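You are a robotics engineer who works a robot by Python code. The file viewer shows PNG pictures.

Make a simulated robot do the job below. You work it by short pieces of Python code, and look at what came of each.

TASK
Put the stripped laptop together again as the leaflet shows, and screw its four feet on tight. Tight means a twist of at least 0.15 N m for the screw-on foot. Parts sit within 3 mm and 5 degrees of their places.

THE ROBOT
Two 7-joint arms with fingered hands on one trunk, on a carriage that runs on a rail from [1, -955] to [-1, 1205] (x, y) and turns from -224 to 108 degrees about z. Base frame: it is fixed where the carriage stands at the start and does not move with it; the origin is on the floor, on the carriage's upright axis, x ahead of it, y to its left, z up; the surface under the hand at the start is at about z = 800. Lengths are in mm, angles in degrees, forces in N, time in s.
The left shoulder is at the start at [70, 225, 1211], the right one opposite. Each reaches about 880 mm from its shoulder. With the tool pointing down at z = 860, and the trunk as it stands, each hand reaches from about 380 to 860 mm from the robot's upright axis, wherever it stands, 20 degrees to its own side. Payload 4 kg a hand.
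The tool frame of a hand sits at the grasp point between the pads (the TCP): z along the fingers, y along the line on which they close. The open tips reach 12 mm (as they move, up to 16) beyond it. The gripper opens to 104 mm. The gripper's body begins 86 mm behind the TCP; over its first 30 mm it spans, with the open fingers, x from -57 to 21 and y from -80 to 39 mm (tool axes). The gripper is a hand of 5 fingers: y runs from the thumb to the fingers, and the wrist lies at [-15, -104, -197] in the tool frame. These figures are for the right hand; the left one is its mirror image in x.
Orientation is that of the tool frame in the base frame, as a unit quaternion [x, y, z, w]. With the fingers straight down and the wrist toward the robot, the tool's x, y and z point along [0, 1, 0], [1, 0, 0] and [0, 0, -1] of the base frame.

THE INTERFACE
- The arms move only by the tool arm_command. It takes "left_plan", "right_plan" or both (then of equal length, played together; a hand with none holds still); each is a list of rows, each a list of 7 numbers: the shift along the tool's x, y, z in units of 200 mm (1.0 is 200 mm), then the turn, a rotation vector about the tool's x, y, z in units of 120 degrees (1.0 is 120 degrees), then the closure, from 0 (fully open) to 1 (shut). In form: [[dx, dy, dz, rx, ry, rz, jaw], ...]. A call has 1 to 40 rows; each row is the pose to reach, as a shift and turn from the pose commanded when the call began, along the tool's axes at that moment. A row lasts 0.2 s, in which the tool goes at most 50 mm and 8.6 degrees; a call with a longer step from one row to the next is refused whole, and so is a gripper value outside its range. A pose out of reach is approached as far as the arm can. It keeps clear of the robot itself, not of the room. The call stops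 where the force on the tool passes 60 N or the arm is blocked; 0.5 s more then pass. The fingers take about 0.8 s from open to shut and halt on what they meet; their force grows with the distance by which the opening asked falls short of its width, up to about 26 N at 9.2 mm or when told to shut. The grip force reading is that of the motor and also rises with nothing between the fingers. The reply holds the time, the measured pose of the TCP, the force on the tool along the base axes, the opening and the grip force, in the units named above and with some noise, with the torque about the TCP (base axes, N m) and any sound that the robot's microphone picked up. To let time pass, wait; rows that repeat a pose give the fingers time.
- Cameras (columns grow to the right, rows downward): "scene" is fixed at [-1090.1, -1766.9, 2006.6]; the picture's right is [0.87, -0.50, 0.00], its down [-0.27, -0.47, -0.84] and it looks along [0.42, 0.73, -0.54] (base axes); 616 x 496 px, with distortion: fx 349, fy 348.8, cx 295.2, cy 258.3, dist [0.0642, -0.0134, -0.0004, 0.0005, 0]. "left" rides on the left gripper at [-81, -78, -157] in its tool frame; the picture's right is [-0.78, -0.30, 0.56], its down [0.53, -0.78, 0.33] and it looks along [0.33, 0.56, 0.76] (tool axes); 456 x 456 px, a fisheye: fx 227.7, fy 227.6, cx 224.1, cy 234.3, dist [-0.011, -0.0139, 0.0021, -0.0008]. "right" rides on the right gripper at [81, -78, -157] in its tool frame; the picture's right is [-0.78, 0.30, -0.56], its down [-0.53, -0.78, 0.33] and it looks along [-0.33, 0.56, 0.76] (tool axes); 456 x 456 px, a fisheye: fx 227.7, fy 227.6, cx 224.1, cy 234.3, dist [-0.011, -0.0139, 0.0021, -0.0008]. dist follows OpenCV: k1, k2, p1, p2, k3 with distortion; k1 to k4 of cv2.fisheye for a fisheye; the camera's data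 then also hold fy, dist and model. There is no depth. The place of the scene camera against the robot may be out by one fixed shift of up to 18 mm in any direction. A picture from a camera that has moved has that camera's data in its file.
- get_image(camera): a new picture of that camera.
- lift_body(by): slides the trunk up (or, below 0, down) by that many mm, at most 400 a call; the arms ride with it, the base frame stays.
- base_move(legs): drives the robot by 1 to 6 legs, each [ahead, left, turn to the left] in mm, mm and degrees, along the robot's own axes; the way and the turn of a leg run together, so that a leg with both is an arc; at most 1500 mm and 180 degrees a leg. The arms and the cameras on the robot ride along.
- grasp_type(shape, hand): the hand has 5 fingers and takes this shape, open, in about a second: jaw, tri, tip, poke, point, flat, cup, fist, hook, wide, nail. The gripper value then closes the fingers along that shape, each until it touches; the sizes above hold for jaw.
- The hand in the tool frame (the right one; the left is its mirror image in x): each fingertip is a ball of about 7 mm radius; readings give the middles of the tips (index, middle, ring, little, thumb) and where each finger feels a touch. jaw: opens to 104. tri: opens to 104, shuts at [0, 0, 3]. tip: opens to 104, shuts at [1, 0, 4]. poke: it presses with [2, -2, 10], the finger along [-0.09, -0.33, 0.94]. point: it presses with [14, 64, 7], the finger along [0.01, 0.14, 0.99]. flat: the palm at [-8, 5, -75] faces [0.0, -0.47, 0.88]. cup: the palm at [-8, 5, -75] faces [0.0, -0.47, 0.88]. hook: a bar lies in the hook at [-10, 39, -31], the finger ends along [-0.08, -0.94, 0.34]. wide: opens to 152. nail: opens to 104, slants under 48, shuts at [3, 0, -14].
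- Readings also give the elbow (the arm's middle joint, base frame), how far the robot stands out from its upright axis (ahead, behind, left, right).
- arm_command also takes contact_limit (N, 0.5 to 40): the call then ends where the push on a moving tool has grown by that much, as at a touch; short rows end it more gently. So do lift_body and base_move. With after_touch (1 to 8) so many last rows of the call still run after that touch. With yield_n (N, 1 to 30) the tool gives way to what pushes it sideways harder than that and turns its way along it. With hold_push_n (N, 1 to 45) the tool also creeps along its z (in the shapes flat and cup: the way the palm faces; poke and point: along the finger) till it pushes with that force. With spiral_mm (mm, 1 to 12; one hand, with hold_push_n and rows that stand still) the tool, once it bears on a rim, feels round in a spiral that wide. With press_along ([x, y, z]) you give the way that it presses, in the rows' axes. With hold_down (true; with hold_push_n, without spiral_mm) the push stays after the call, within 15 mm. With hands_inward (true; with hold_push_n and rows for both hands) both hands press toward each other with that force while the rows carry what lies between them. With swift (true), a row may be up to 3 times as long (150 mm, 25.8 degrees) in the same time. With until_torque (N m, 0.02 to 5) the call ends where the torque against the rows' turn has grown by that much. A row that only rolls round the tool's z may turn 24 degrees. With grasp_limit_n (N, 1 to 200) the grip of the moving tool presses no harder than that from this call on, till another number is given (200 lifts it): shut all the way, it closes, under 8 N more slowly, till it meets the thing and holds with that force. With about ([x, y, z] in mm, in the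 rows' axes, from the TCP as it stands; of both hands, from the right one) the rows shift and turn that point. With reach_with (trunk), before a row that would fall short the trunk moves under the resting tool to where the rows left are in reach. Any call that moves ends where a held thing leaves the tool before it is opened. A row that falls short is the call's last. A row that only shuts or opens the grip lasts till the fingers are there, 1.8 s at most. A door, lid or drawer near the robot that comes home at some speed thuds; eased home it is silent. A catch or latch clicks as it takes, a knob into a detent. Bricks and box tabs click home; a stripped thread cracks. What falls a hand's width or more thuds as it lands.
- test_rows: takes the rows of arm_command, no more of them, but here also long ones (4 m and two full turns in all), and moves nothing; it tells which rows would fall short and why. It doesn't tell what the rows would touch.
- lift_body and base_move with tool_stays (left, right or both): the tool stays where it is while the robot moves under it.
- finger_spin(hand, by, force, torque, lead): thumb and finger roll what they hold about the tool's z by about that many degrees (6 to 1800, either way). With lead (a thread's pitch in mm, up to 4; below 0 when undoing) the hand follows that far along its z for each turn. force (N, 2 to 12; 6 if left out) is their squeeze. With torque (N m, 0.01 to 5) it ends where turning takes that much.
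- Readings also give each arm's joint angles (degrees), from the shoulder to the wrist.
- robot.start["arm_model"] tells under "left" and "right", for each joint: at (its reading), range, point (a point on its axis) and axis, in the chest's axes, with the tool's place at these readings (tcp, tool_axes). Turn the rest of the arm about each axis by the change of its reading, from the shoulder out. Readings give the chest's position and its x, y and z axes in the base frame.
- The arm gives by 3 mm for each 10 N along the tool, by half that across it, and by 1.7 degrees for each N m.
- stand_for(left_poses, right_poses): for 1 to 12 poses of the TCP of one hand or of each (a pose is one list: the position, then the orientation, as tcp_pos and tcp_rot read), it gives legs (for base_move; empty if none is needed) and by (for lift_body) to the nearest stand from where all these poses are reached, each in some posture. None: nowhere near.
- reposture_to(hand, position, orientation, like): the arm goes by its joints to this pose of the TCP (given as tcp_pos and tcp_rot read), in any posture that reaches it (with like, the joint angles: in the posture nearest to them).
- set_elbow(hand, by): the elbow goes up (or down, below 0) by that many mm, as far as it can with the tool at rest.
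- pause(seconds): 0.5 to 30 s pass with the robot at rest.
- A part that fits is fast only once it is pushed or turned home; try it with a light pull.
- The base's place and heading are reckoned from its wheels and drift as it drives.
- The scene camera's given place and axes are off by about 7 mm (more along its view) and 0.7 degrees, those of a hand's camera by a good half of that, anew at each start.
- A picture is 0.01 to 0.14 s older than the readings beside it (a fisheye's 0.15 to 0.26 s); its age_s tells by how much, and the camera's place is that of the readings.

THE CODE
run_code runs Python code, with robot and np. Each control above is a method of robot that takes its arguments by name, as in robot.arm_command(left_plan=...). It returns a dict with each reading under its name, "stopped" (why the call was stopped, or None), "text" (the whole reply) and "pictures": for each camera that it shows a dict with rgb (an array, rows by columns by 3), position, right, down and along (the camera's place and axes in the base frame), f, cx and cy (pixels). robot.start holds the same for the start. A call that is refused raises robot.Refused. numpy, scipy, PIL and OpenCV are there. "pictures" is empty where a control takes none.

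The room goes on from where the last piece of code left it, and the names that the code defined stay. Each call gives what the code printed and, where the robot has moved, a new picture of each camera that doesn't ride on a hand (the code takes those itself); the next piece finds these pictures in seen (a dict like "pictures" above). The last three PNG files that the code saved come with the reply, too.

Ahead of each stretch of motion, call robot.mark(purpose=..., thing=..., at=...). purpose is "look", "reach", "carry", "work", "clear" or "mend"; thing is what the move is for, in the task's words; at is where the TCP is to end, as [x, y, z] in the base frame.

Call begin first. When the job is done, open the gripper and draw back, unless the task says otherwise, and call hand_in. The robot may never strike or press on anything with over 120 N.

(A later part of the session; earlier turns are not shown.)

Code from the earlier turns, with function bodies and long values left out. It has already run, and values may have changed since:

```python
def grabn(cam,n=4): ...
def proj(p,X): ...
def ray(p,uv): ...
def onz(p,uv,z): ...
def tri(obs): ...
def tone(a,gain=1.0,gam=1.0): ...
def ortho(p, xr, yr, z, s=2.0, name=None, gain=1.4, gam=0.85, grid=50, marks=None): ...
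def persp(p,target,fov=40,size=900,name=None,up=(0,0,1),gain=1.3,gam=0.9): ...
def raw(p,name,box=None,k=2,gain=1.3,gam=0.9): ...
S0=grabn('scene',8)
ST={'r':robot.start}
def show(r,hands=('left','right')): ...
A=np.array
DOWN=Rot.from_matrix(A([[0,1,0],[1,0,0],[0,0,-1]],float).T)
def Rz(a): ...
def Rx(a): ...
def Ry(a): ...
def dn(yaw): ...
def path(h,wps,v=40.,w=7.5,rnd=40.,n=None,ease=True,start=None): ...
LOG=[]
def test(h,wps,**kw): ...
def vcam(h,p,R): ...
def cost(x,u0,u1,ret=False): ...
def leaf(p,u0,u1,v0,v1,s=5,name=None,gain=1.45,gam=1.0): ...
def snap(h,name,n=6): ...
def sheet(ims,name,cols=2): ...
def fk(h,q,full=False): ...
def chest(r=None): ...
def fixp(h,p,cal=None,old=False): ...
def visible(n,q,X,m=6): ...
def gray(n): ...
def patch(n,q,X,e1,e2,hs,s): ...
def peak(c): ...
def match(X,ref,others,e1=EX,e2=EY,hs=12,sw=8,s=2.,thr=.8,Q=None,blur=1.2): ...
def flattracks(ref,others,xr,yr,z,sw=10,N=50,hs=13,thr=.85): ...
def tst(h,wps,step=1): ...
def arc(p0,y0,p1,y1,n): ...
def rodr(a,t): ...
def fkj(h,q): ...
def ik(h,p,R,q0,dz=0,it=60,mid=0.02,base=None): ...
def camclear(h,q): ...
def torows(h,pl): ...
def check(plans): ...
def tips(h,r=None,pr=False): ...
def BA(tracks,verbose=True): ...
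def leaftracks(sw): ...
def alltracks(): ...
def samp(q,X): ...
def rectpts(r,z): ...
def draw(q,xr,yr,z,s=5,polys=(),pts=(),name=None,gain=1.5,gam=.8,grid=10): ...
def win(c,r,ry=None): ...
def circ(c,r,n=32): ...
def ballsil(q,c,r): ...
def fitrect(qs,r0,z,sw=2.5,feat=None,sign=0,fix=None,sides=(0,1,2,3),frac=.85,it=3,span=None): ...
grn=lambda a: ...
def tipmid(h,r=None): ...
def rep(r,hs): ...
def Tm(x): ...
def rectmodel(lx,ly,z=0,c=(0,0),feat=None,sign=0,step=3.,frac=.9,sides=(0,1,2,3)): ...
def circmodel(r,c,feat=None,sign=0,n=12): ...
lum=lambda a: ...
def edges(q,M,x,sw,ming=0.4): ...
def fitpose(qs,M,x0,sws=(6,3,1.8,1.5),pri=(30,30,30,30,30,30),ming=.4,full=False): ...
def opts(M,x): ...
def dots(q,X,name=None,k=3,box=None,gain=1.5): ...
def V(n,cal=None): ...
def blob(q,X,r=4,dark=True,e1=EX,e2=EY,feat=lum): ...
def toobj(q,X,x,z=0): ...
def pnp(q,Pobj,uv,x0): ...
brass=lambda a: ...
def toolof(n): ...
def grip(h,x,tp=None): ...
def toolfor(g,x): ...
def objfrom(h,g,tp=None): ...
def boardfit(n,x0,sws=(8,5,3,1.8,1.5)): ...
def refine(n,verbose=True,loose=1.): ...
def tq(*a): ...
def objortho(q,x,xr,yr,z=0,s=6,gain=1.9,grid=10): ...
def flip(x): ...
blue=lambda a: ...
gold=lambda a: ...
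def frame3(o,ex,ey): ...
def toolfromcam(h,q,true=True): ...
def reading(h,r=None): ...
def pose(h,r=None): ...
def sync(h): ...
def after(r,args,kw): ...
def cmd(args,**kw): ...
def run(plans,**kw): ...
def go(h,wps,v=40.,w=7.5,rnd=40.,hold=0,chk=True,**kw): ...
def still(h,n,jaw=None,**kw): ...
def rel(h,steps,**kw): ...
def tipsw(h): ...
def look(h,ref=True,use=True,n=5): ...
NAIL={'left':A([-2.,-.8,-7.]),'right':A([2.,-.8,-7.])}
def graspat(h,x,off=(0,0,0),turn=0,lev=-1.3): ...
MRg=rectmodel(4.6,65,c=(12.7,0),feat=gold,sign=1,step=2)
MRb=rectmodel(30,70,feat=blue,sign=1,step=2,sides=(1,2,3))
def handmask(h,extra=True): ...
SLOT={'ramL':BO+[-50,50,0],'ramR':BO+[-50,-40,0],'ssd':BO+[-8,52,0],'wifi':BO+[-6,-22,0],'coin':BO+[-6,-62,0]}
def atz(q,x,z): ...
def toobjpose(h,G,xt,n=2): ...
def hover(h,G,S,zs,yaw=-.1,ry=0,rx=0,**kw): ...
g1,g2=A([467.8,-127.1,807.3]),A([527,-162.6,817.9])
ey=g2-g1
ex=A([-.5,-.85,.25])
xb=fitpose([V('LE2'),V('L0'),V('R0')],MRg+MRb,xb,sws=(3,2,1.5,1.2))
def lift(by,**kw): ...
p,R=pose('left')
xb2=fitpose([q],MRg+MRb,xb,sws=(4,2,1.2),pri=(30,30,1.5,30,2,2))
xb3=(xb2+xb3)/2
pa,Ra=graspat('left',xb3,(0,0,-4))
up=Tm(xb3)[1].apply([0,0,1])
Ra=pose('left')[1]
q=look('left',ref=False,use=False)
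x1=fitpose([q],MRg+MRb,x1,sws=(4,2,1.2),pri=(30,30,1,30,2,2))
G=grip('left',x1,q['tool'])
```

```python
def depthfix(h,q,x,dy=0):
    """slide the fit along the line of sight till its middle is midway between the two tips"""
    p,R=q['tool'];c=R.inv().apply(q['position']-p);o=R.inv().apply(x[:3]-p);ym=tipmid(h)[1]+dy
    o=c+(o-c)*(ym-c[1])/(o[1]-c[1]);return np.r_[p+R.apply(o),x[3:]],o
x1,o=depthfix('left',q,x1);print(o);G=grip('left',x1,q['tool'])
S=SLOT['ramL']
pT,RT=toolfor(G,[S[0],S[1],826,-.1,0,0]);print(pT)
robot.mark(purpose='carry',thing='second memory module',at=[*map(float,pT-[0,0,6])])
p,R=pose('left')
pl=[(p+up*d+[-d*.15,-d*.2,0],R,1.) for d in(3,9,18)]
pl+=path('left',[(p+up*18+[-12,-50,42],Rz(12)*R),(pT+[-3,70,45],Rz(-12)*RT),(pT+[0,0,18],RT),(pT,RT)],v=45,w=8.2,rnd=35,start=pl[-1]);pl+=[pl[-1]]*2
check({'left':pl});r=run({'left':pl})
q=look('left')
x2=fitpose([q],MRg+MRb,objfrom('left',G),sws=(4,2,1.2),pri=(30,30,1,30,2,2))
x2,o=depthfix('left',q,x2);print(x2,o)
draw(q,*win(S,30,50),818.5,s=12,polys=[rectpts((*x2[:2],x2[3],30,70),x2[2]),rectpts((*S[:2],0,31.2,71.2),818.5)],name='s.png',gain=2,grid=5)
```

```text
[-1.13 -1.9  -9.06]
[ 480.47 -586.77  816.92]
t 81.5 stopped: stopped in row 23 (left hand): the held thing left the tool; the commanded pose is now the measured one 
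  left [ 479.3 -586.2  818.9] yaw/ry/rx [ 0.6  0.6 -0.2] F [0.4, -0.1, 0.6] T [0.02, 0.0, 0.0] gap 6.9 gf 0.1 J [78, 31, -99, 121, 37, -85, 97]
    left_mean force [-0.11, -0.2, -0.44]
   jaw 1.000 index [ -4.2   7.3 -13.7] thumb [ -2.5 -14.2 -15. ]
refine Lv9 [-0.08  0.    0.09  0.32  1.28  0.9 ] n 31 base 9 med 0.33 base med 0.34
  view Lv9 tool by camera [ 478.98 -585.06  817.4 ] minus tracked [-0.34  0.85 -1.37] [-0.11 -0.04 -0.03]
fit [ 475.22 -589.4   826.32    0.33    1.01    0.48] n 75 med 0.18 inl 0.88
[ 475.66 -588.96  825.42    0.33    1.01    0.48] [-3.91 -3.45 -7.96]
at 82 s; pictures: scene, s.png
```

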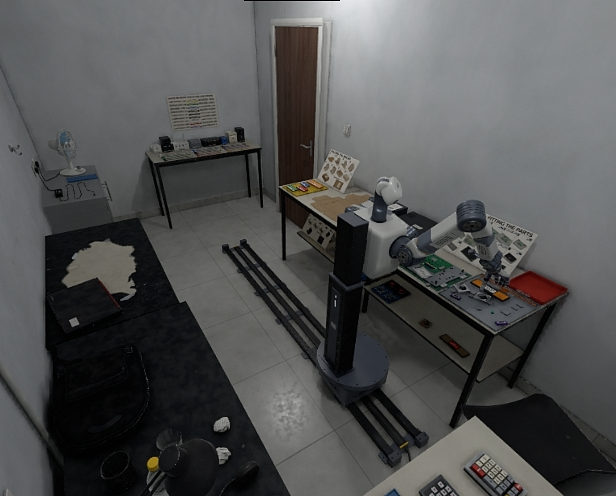

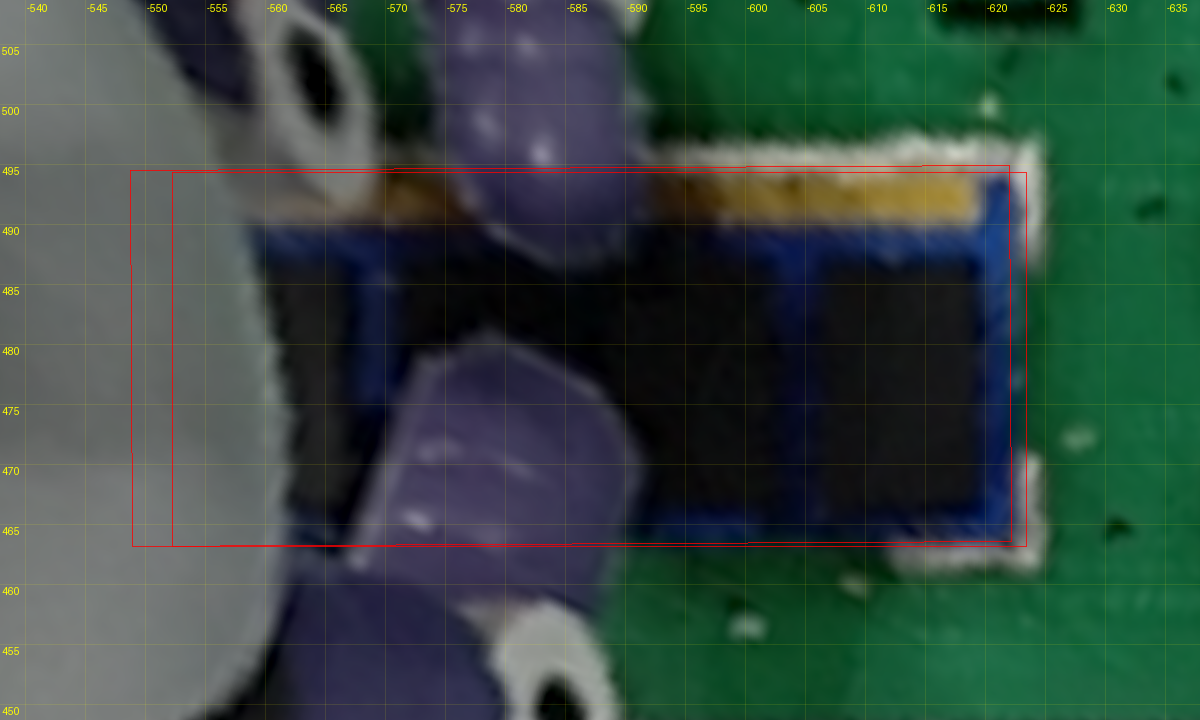

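```python
robot.mark(purpose='work',thing='second memory module',at=[479,-585,812])
r=rel('left',[((.5,0,-z),(0,-3.6*min(1,z/2),0),.97) for z in(1,2.5,4,5.5,7,8.5,10,11.5)],contact_limit=9)
q6=look('left');print(tipsw('left')[[0,4]])
draw(q6,*win(S,25,45),818.5,s=13,polys=[rectpts((*S[:2],0,31.2,71.2),818.5)],gain=2.2,grid=5,name='s.png')
sheet([draw(V('LD'),*win((362,-540),28),815,s=12,gain=1.3,grid=5),draw(V('Lv3'),*win((362,-540),28),815,s=12,gain=1.5,grid=5),draw(V('Lv5'),*win((362,-540),28),815,s=12,gain=1.5,grid=5),draw(V('LI'),*win((362,-540),28),815,s=12,gain=2,grid=5)],'l.png')
```

```text
t 83.8 stopped: stopped in row 8 (left hand): the force on the tool changed by as much as was asked; the commanded pose now lies on the row's line, as far along as the tool got ['heard: snap']
  left [ 479.8 -588.   814.4] yaw/ry/rx [ 0.4 -3.2 -0.6] F [0.4, 1.0, 2.9] T [-0.04, 0.04, -0.02] gap 2.8 gf 0.0 J [77, 31, -101, 122, 31, -86, 100]
    left_touch [None, None, None, None, [-2.0, -10.4, -7.1]]
   jaw 0.970 index [ -3.5   8.8 -13.5] thumb [ -2.8  -8.9 -15.2]
refine Lv10 [-0.04 -0.03 -0.01 -0.54 -0.14  1.72] n 33 base 8 med 0.28 base med 0.24
  view Lv10 tool by camera [ 479.28 -585.84  812.32] minus tracked [ 0.42  1.46 -1.5 ] [-0.08 -0.   -0.  ]
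[[ 487.35 -589.11  826.32]
 [ 469.58 -588.53  827.04]]
at 84 s; pictures: scene, s.png, l.png
```

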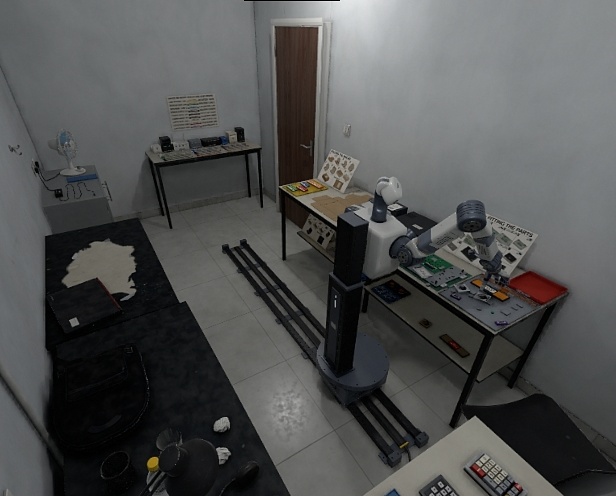

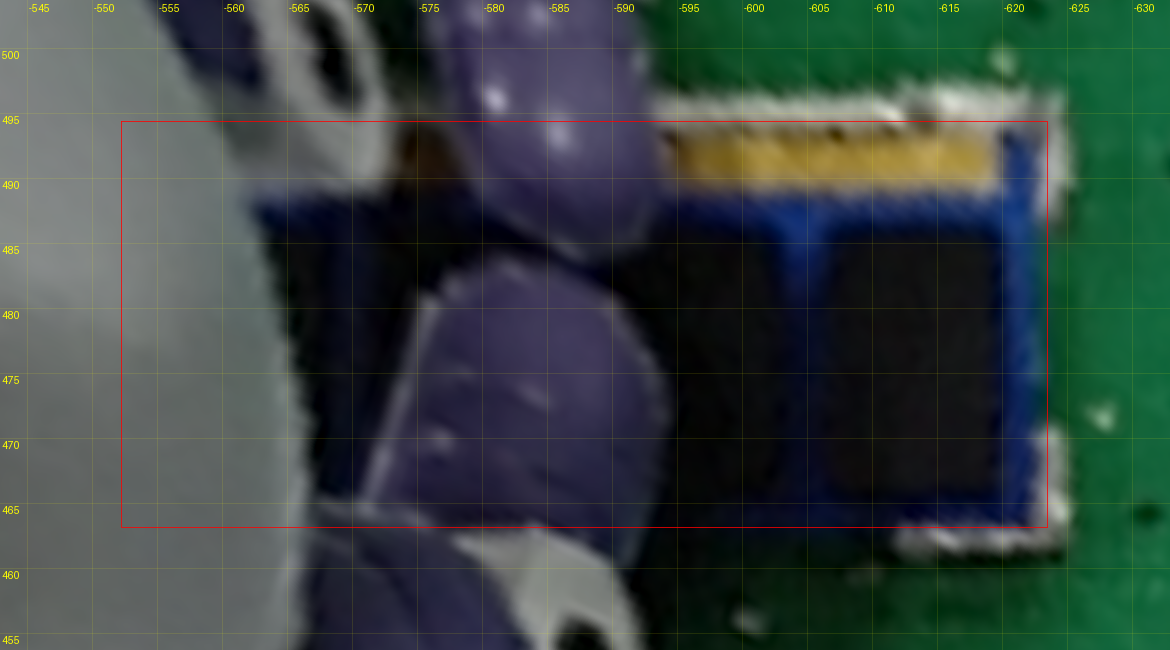

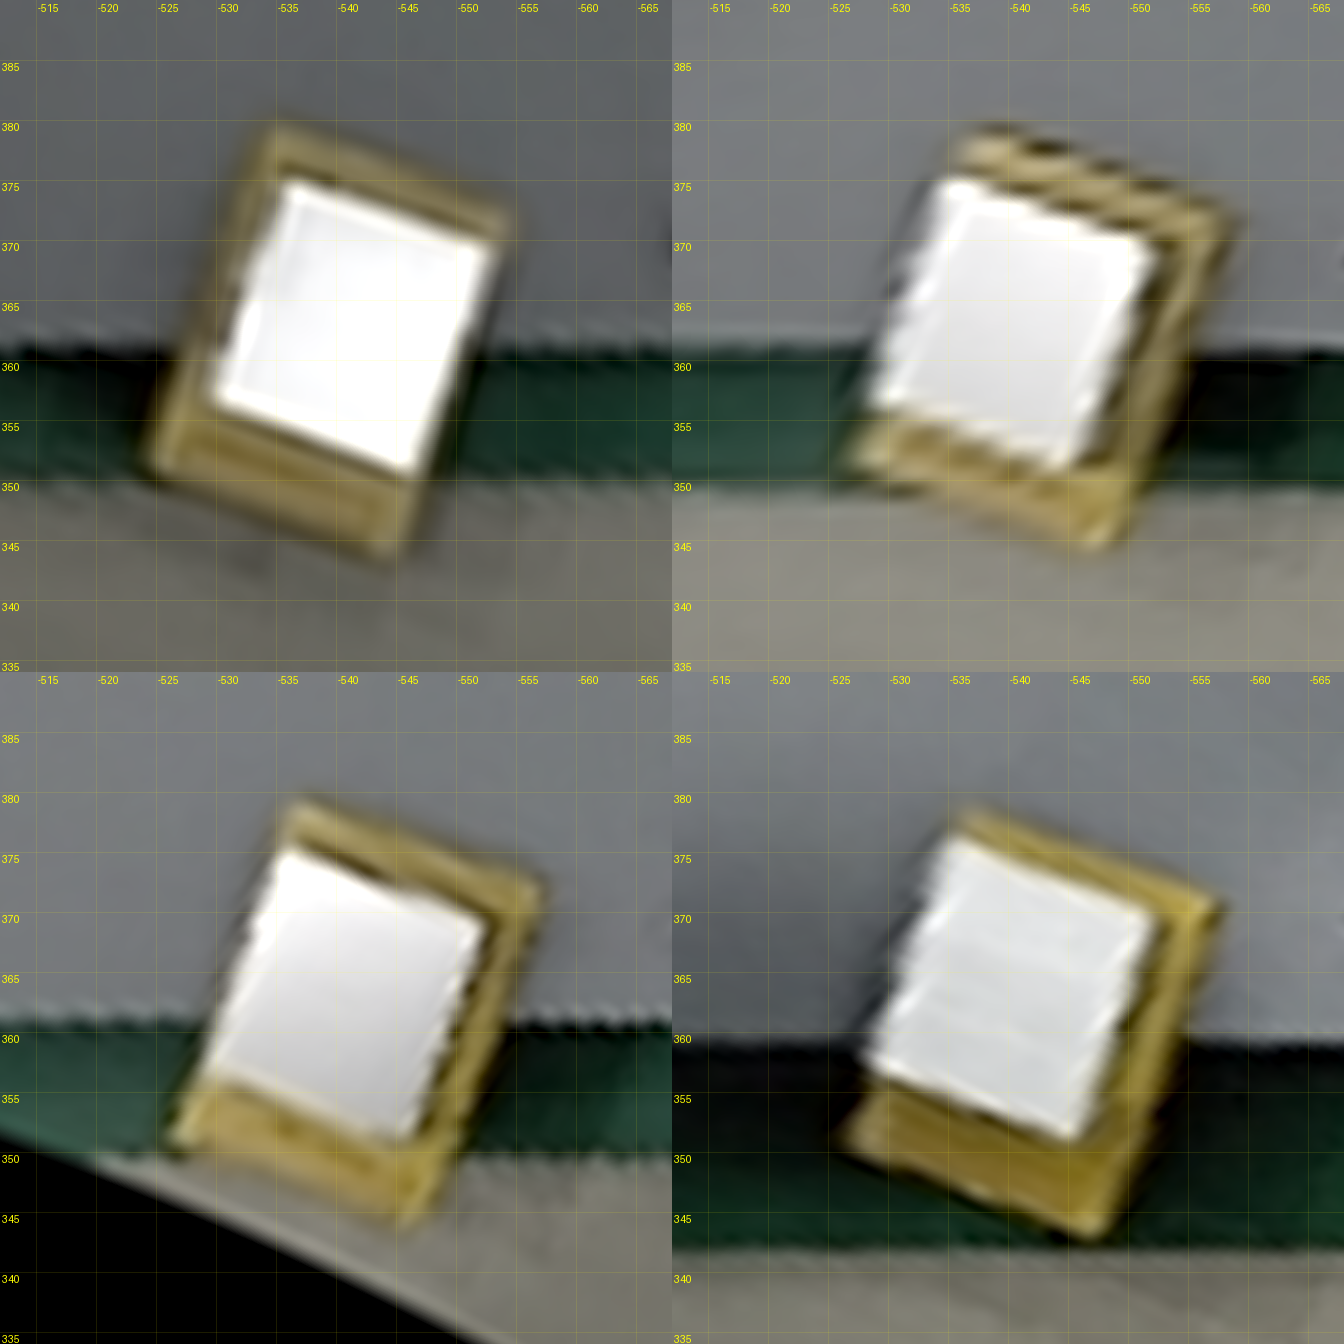

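```python
MC=circmodel(10,(0,0,0),sign=1,n=36)
xc=fitpose([V('LD'),V('LE2'),V('LH'),V('LF')],MC,[508,-500,814.5,0,0,0],sws=(3,1.5),pri=(30,30,30,.01,.01,.01))
def topgrasp(h,c,yaw,z,lev=-1.3):
    Rt=Rz(yaw)*Ry(lev)*DOWN;return A([c[0],c[1],z])-Rt.apply(NAIL[h]),Rt
def jawfor(g): return float(np.clip(.65-(g-36.3)/108.,0,1))
pa,Ra=topgrasp('left',xc,-25,811.5)
robot.mark(purpose='reach',thing='coin cell',at=[*map(float,pa)])
p,R=pose('left')
r=go('left',[(p+[0,3,28],R,.9),(pa+[0,-4,36],Ra,jawfor(28)),(pa+[0,0,12],Ra,jawfor(28))],v=32,rnd=14,hold=2)
q=look('left')
xc2=fitpose([q],MC,xc,sws=(3,1.5),pri=(30,30,.05,.01,.01,.01))
T=tipsw('left');print(T[[0,4]])
draw(q,*win(xc,40),xc[2],s=10,polys=[circ(xc2[:3],10),ballsil(q,T[0],7.3),ballsil(q,T[4],7.3)],gain=1.8,grid=5,name='s.png')
```

```text
fit [ 509.11 -501.09  815.05   -0.      0.     -0.  ] n 144 med 0.18 inl 0.99
t 85.6 stopped: None 
  left [ 508.7 -499.7  819. ] yaw/ry/rx [-25.1  -0.9  -0.2] F [-0.7, 0.1, 0.0] T [0.01, -0.01, 0.0] gap 27.8 gf 0.0 J [82, 53, -103, 120, 42, -53, 61]
    left_mean force [0.27, -0.11, 0.0]
   jaw 0.727 index [ -1.2  21.6 -14.5] thumb [ -2.  -22.4 -15.2]
refine Lv11 [ 0.07 -0.05 -0.01 -0.16  0.62  0.33] n 43 base 7 med 0.28 base med 0.46
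  view Lv11 tool by camera [ 509.1  -497.57  817.58] minus tracked [-1.72  2.12  1.06] [ 0.38  0.33 -0.23]
fit [ 506.51 -501.81  815.05   -0.     -0.     -0.  ] n 33 med 0.63 inl 0.45
[[ 527.91 -507.82  832.39]
 [ 487.76 -489.78  832.45]]
at 86 s; pictures: scene, s.png
```

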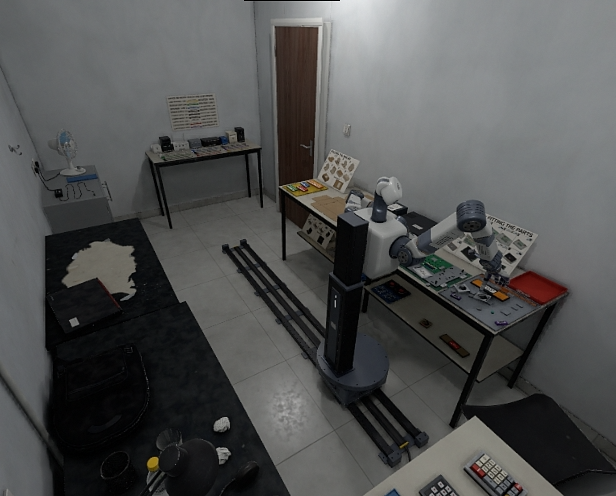

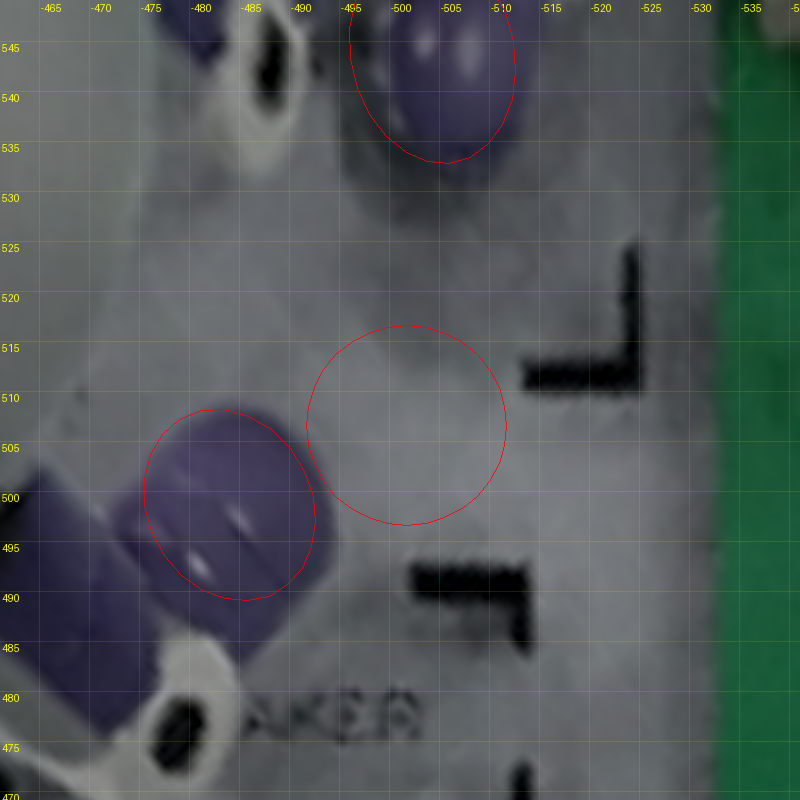

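```python
raw(q,'l.png',gain=1.6)
sheet([draw(V(n),*win((500,-490),70),814,s=3.3,gain=1.8,grid=20) for n in('LH','LI','Lv1','Lv3','Lv5','Lv9','Lv10','Lv11')],'s.png',cols=4)
persp(V('Lv1'),(500,-520,814),fov=30,size=900,gain=2,name='r.png')
```

```text
at 86 s; pictures: l.png, s.png, r.png
```

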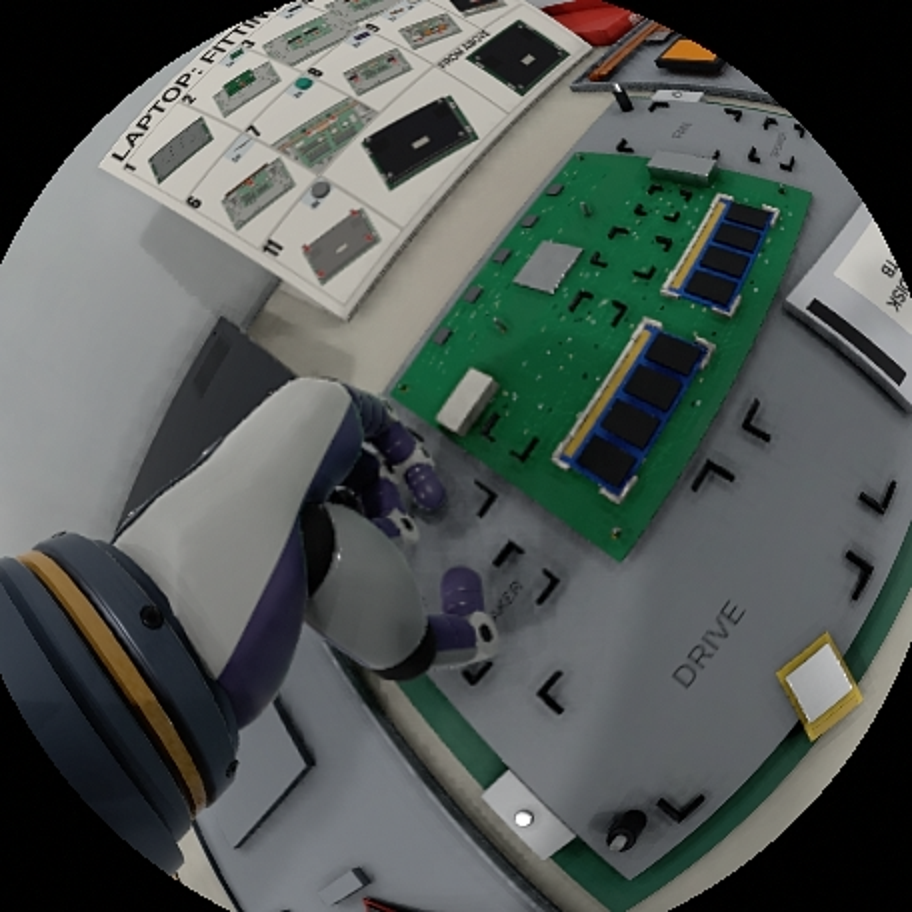

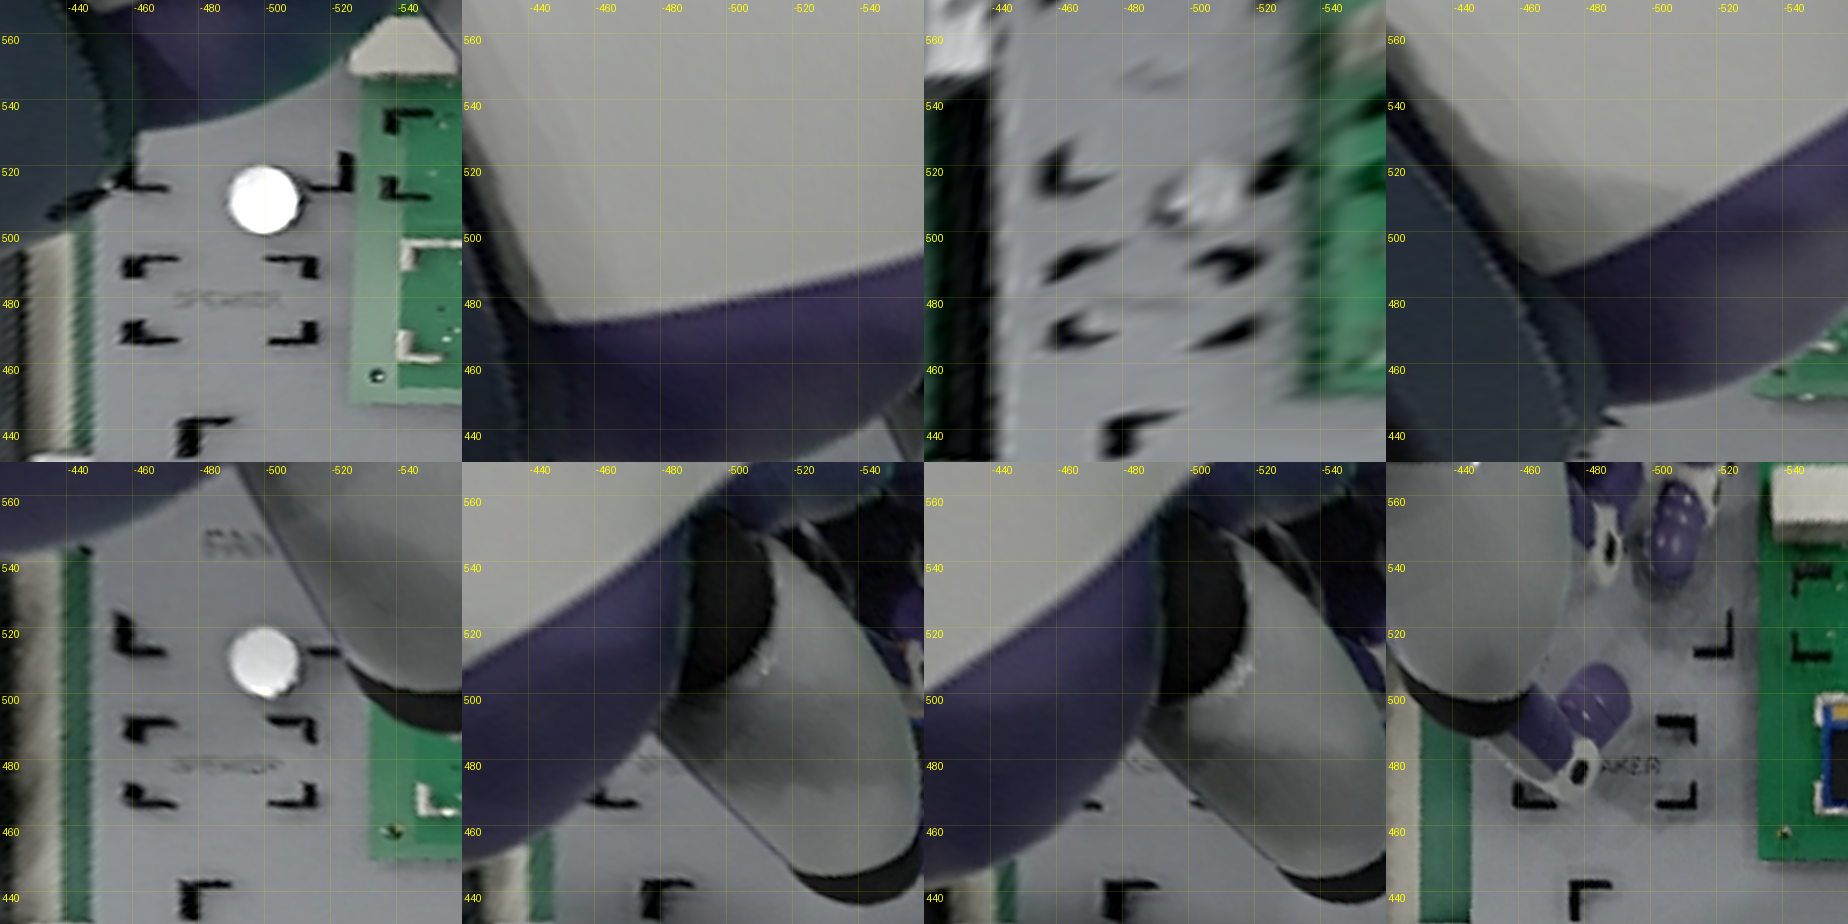

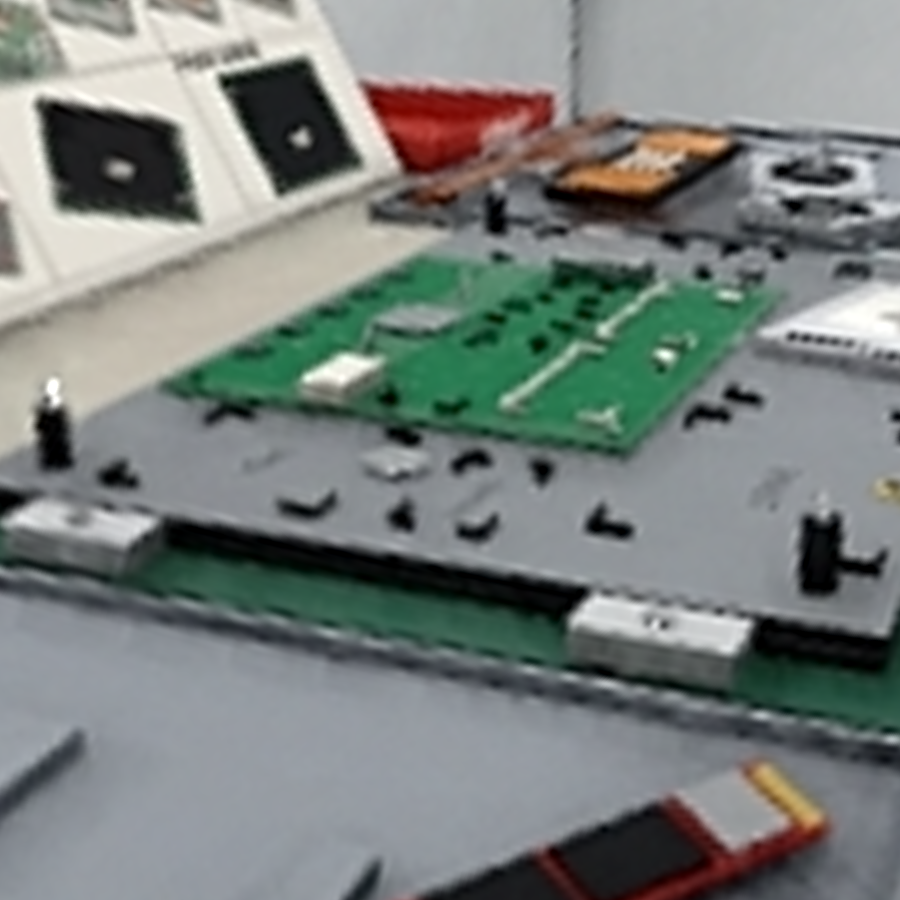

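```python
p20=grabn('left',24);qq=dict(q);qq['rgb']=p20['rgb']
def stretch(q,xr,yr,z,s,lo,hi):
    qq=dict(q);qq['rgb']=np.clip((q['rgb']-lo)/(hi-lo),0,1)*255;return draw(qq,xr,yr,z,s=s,gain=1,gam=1,grid=10)
R4=snap('right','R4',10)
print(samp(qq,A([[509,-501,815.],[500,-520,812]])))
sheet([stretch(qq,*win(xc,35),815,10,35,85),draw(V('R4'),*win(xc,70),815,s=5,gain=1.5)],'s.png')
```

```text
[[[50.52 53.1  54.93]
  [55.2  57.3  59.6 ]]]
at 86 s; pictures: s.png
```

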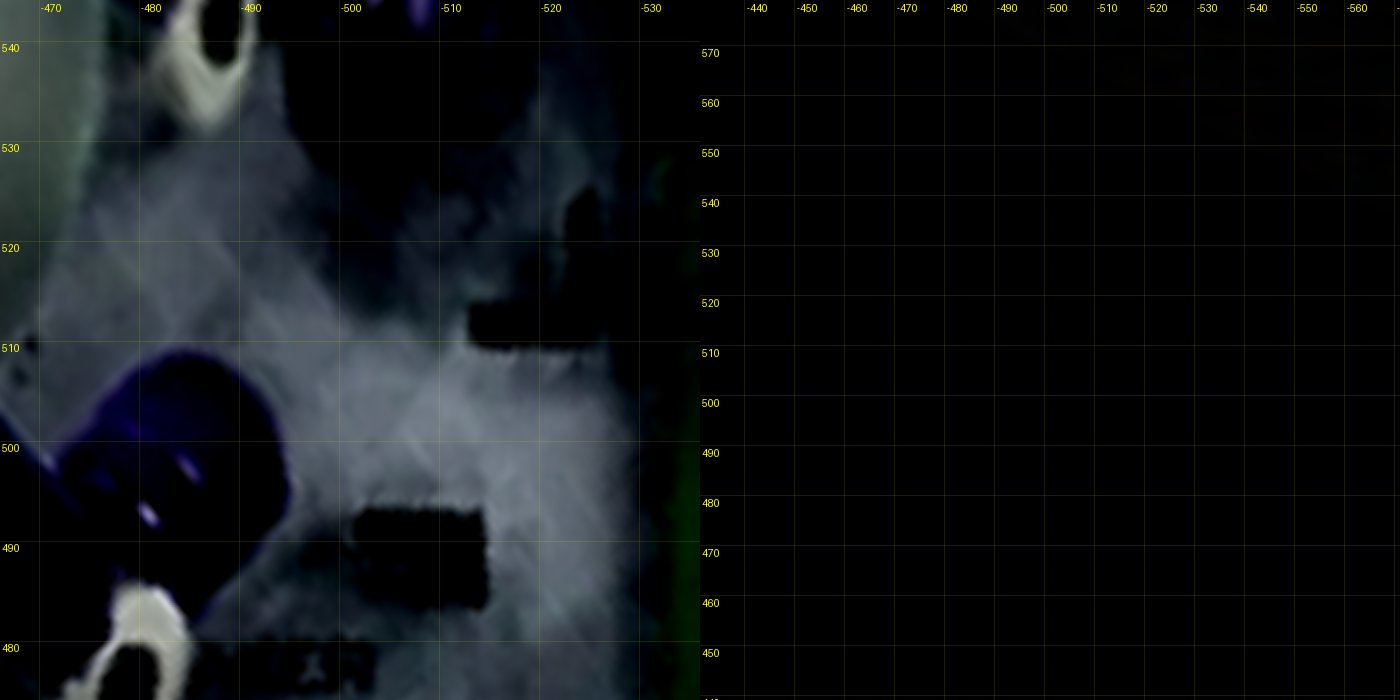

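```python
S1=grabn('scene',8)
sheet([raw(S0,None,(330,200,570,345),5,gain=1.5),raw(S1,None,(330,200,570,345),5,gain=1.5)],'s.png',cols=1)
sheet([persp(V(n),(500,-520,814),fov=34,size=700,gain=2) for n in('Lv7','Lv8')]+[raw(V('Lv9'),None,(0,100,350,450),2,gain=1.7),raw(V('Lv10'),None,(0,100,350,450),2,gain=1.7)],'l.png')
raw(R4,'r.png',gain=1.5)
for t in LOG[-8:]: print([l for l in t.split('\n') if l.startswith(('clock','heard','left_elbow','left_tcp_pos'))])
```

```text
['clock: 68.6', 'left_tcp_pos: [490.3, -263.1, 1063.9]', 'left_elbow: [207.7, -103.1, 1243.1]']
['clock: 71.3', 'left_tcp_pos: [490.5, -262.8, 885.0]', 'left_elbow: [211.9, -100.7, 1068.5]']
['clock: 73.5', 'left_tcp_pos: [503.8, -133.4, 814.9]', 'left_elbow: [309.1, -167.9, 1066.0]']
['clock: 74.8', 'left_tcp_pos: [504.7, -136.6, 801.3]', 'left_elbow: [318.1, -177.7, 1056.2]']
['clock: 76.1', 'left_tcp_pos: [504.9, -136.7, 801.8]', 'left_elbow: [315.3, -179.3, 1054.4]']
['clock: 81.5', 'left_tcp_pos: [479.3, -586.2, 818.9]', 'left_elbow: [372.3, -255.1, 1065.6]']
['clock: 83.8', 'left_tcp_pos: [479.8, -588.0, 814.4]', 'left_elbow: [369.5, -254.5, 1058.9]', 'heard: snap']
['clock: 85.6', 'left_tcp_pos: [508.7, -499.7, 819.0]', 'left_elbow: [299.6, -156.2, 1095.8]']
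at 86 s; pictures: s.png, l.png, r.png
```

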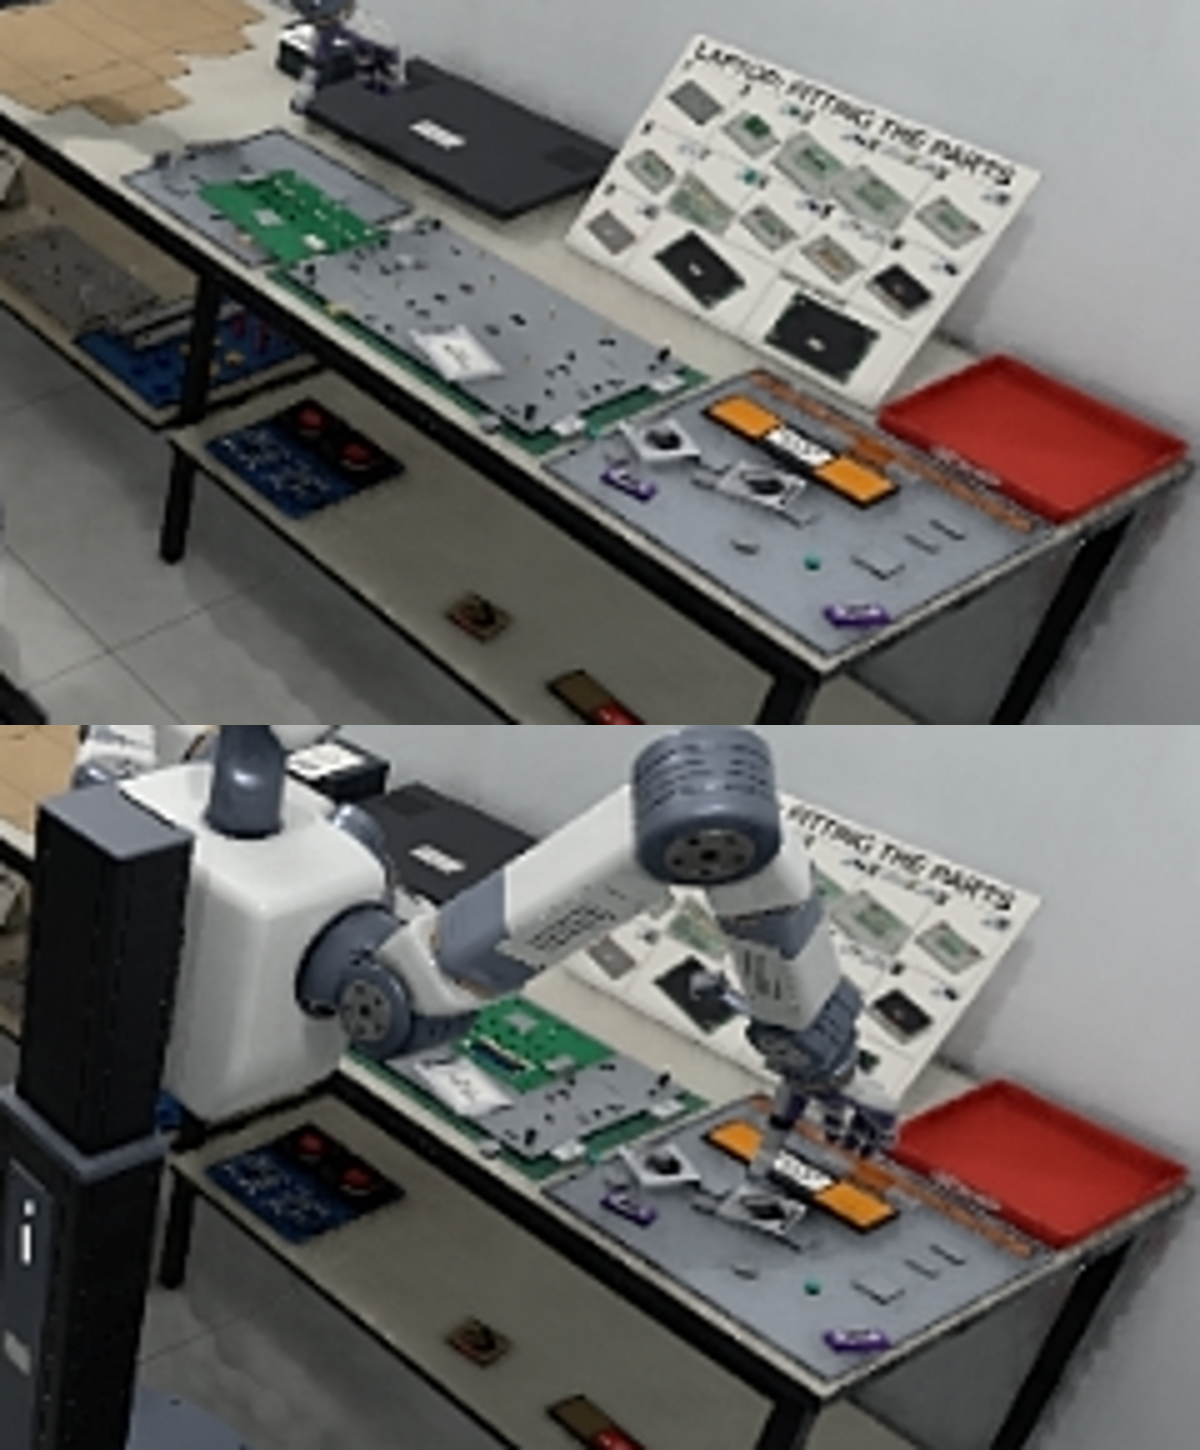

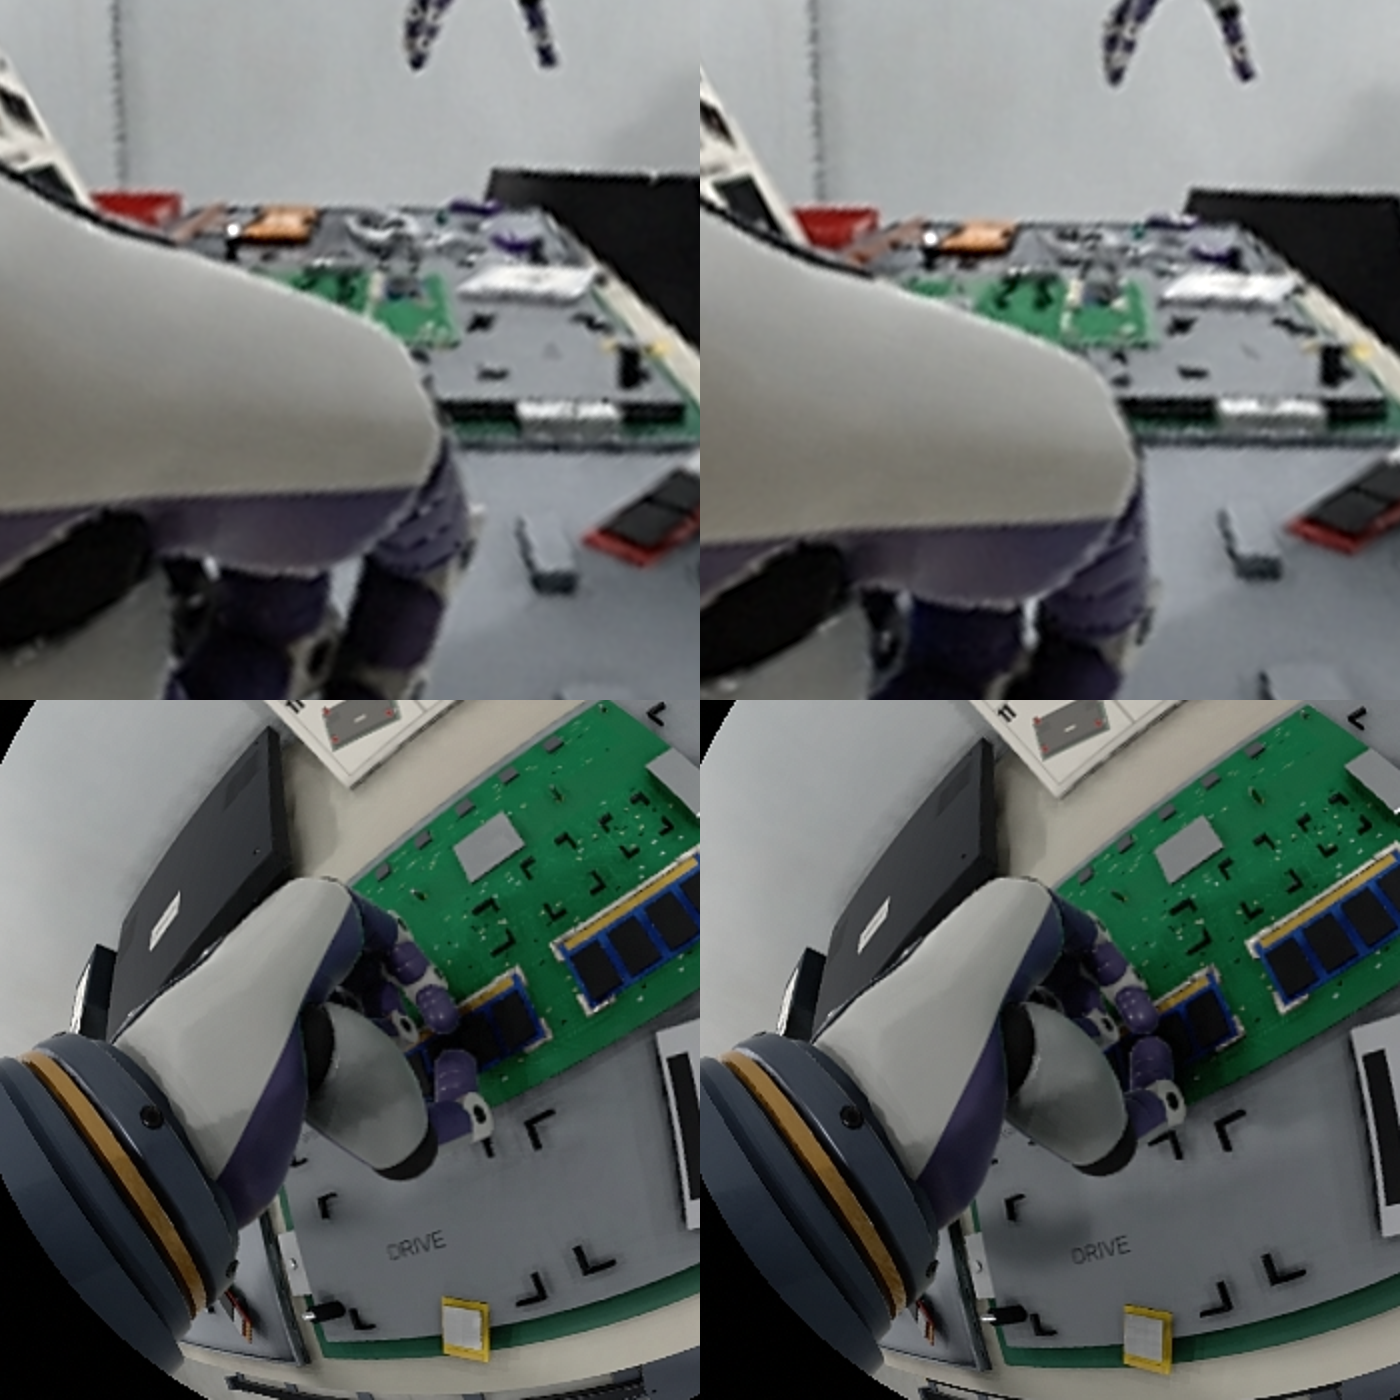

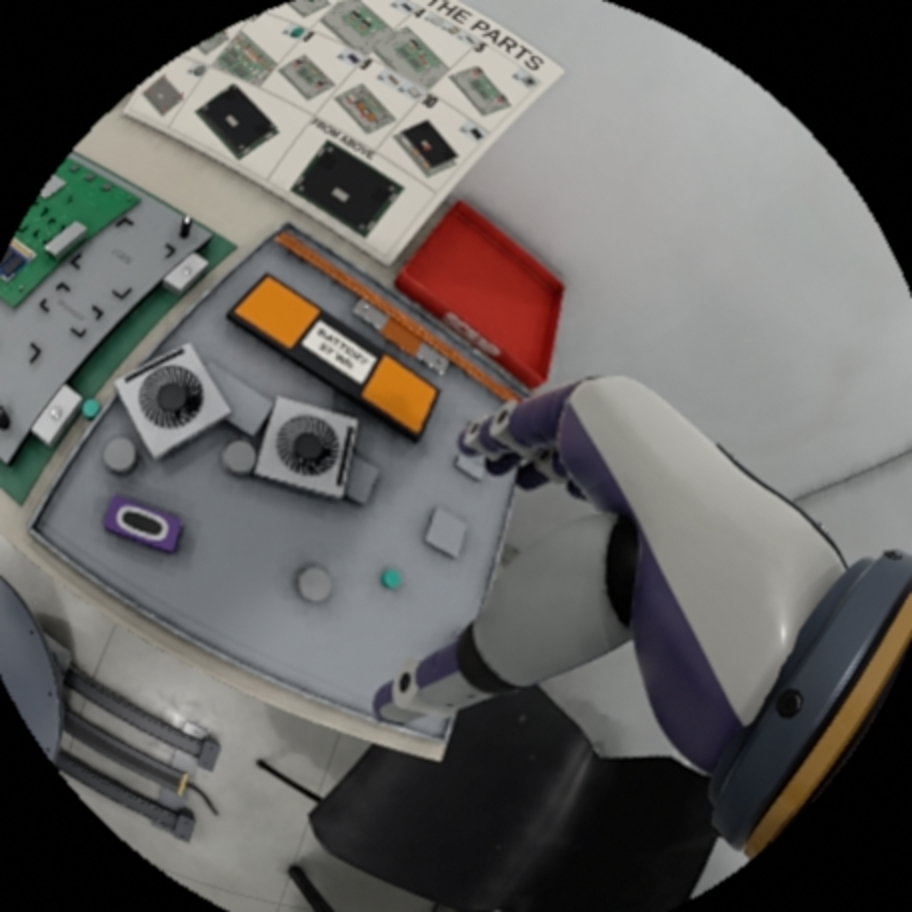

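```python
robot.mark(purpose='reach',thing='SSD',at=[392,-332,797])
p,R=pose('left')
r=go('left',[(p+[0,5,45],R,None),([420,-365,885],dn(-31),jawfor(32))],v=40,rnd=25,hold=2)
q=look('left');raw(q,'l.png',gain=1.5)
ortho(q,(330,720),(-720,-230),810,s=2.8,name='s.png',grid=50,gain=1.6)
```

```text
! tracked [ 420. -365.  885.] read [ 423.  -368.2  885.4]
t 87.6 stopped: None 
  left [ 423.  -368.2  885.4] yaw/ry/rx [-30.9  -0.2   0.1] F [0.3, -0.1, 0.3] T [-0.01, 0.0, -0.02] gap 30.6 gf 0.2 J [92, 87, -102, 135, 67, -48, 26]
    left_mean force [-0.27, 0.27, -0.02]
   jaw 0.690 index [ -1.5  23.3 -14.4] thumb [ -2.4 -23.1 -14.4]
refine Lv12 [-0.1   0.1  -0.06 -0.35  1.94  1.17] n 62 base 14 med 0.17 base med 0.16
  view Lv12 tool by camera [ 422.23 -364.84  884.64] minus tracked [ 2.23  0.16 -0.36] [ 0.04 -0.19  0.06]
at 88 s; pictures: scene, l.png, s.png
```

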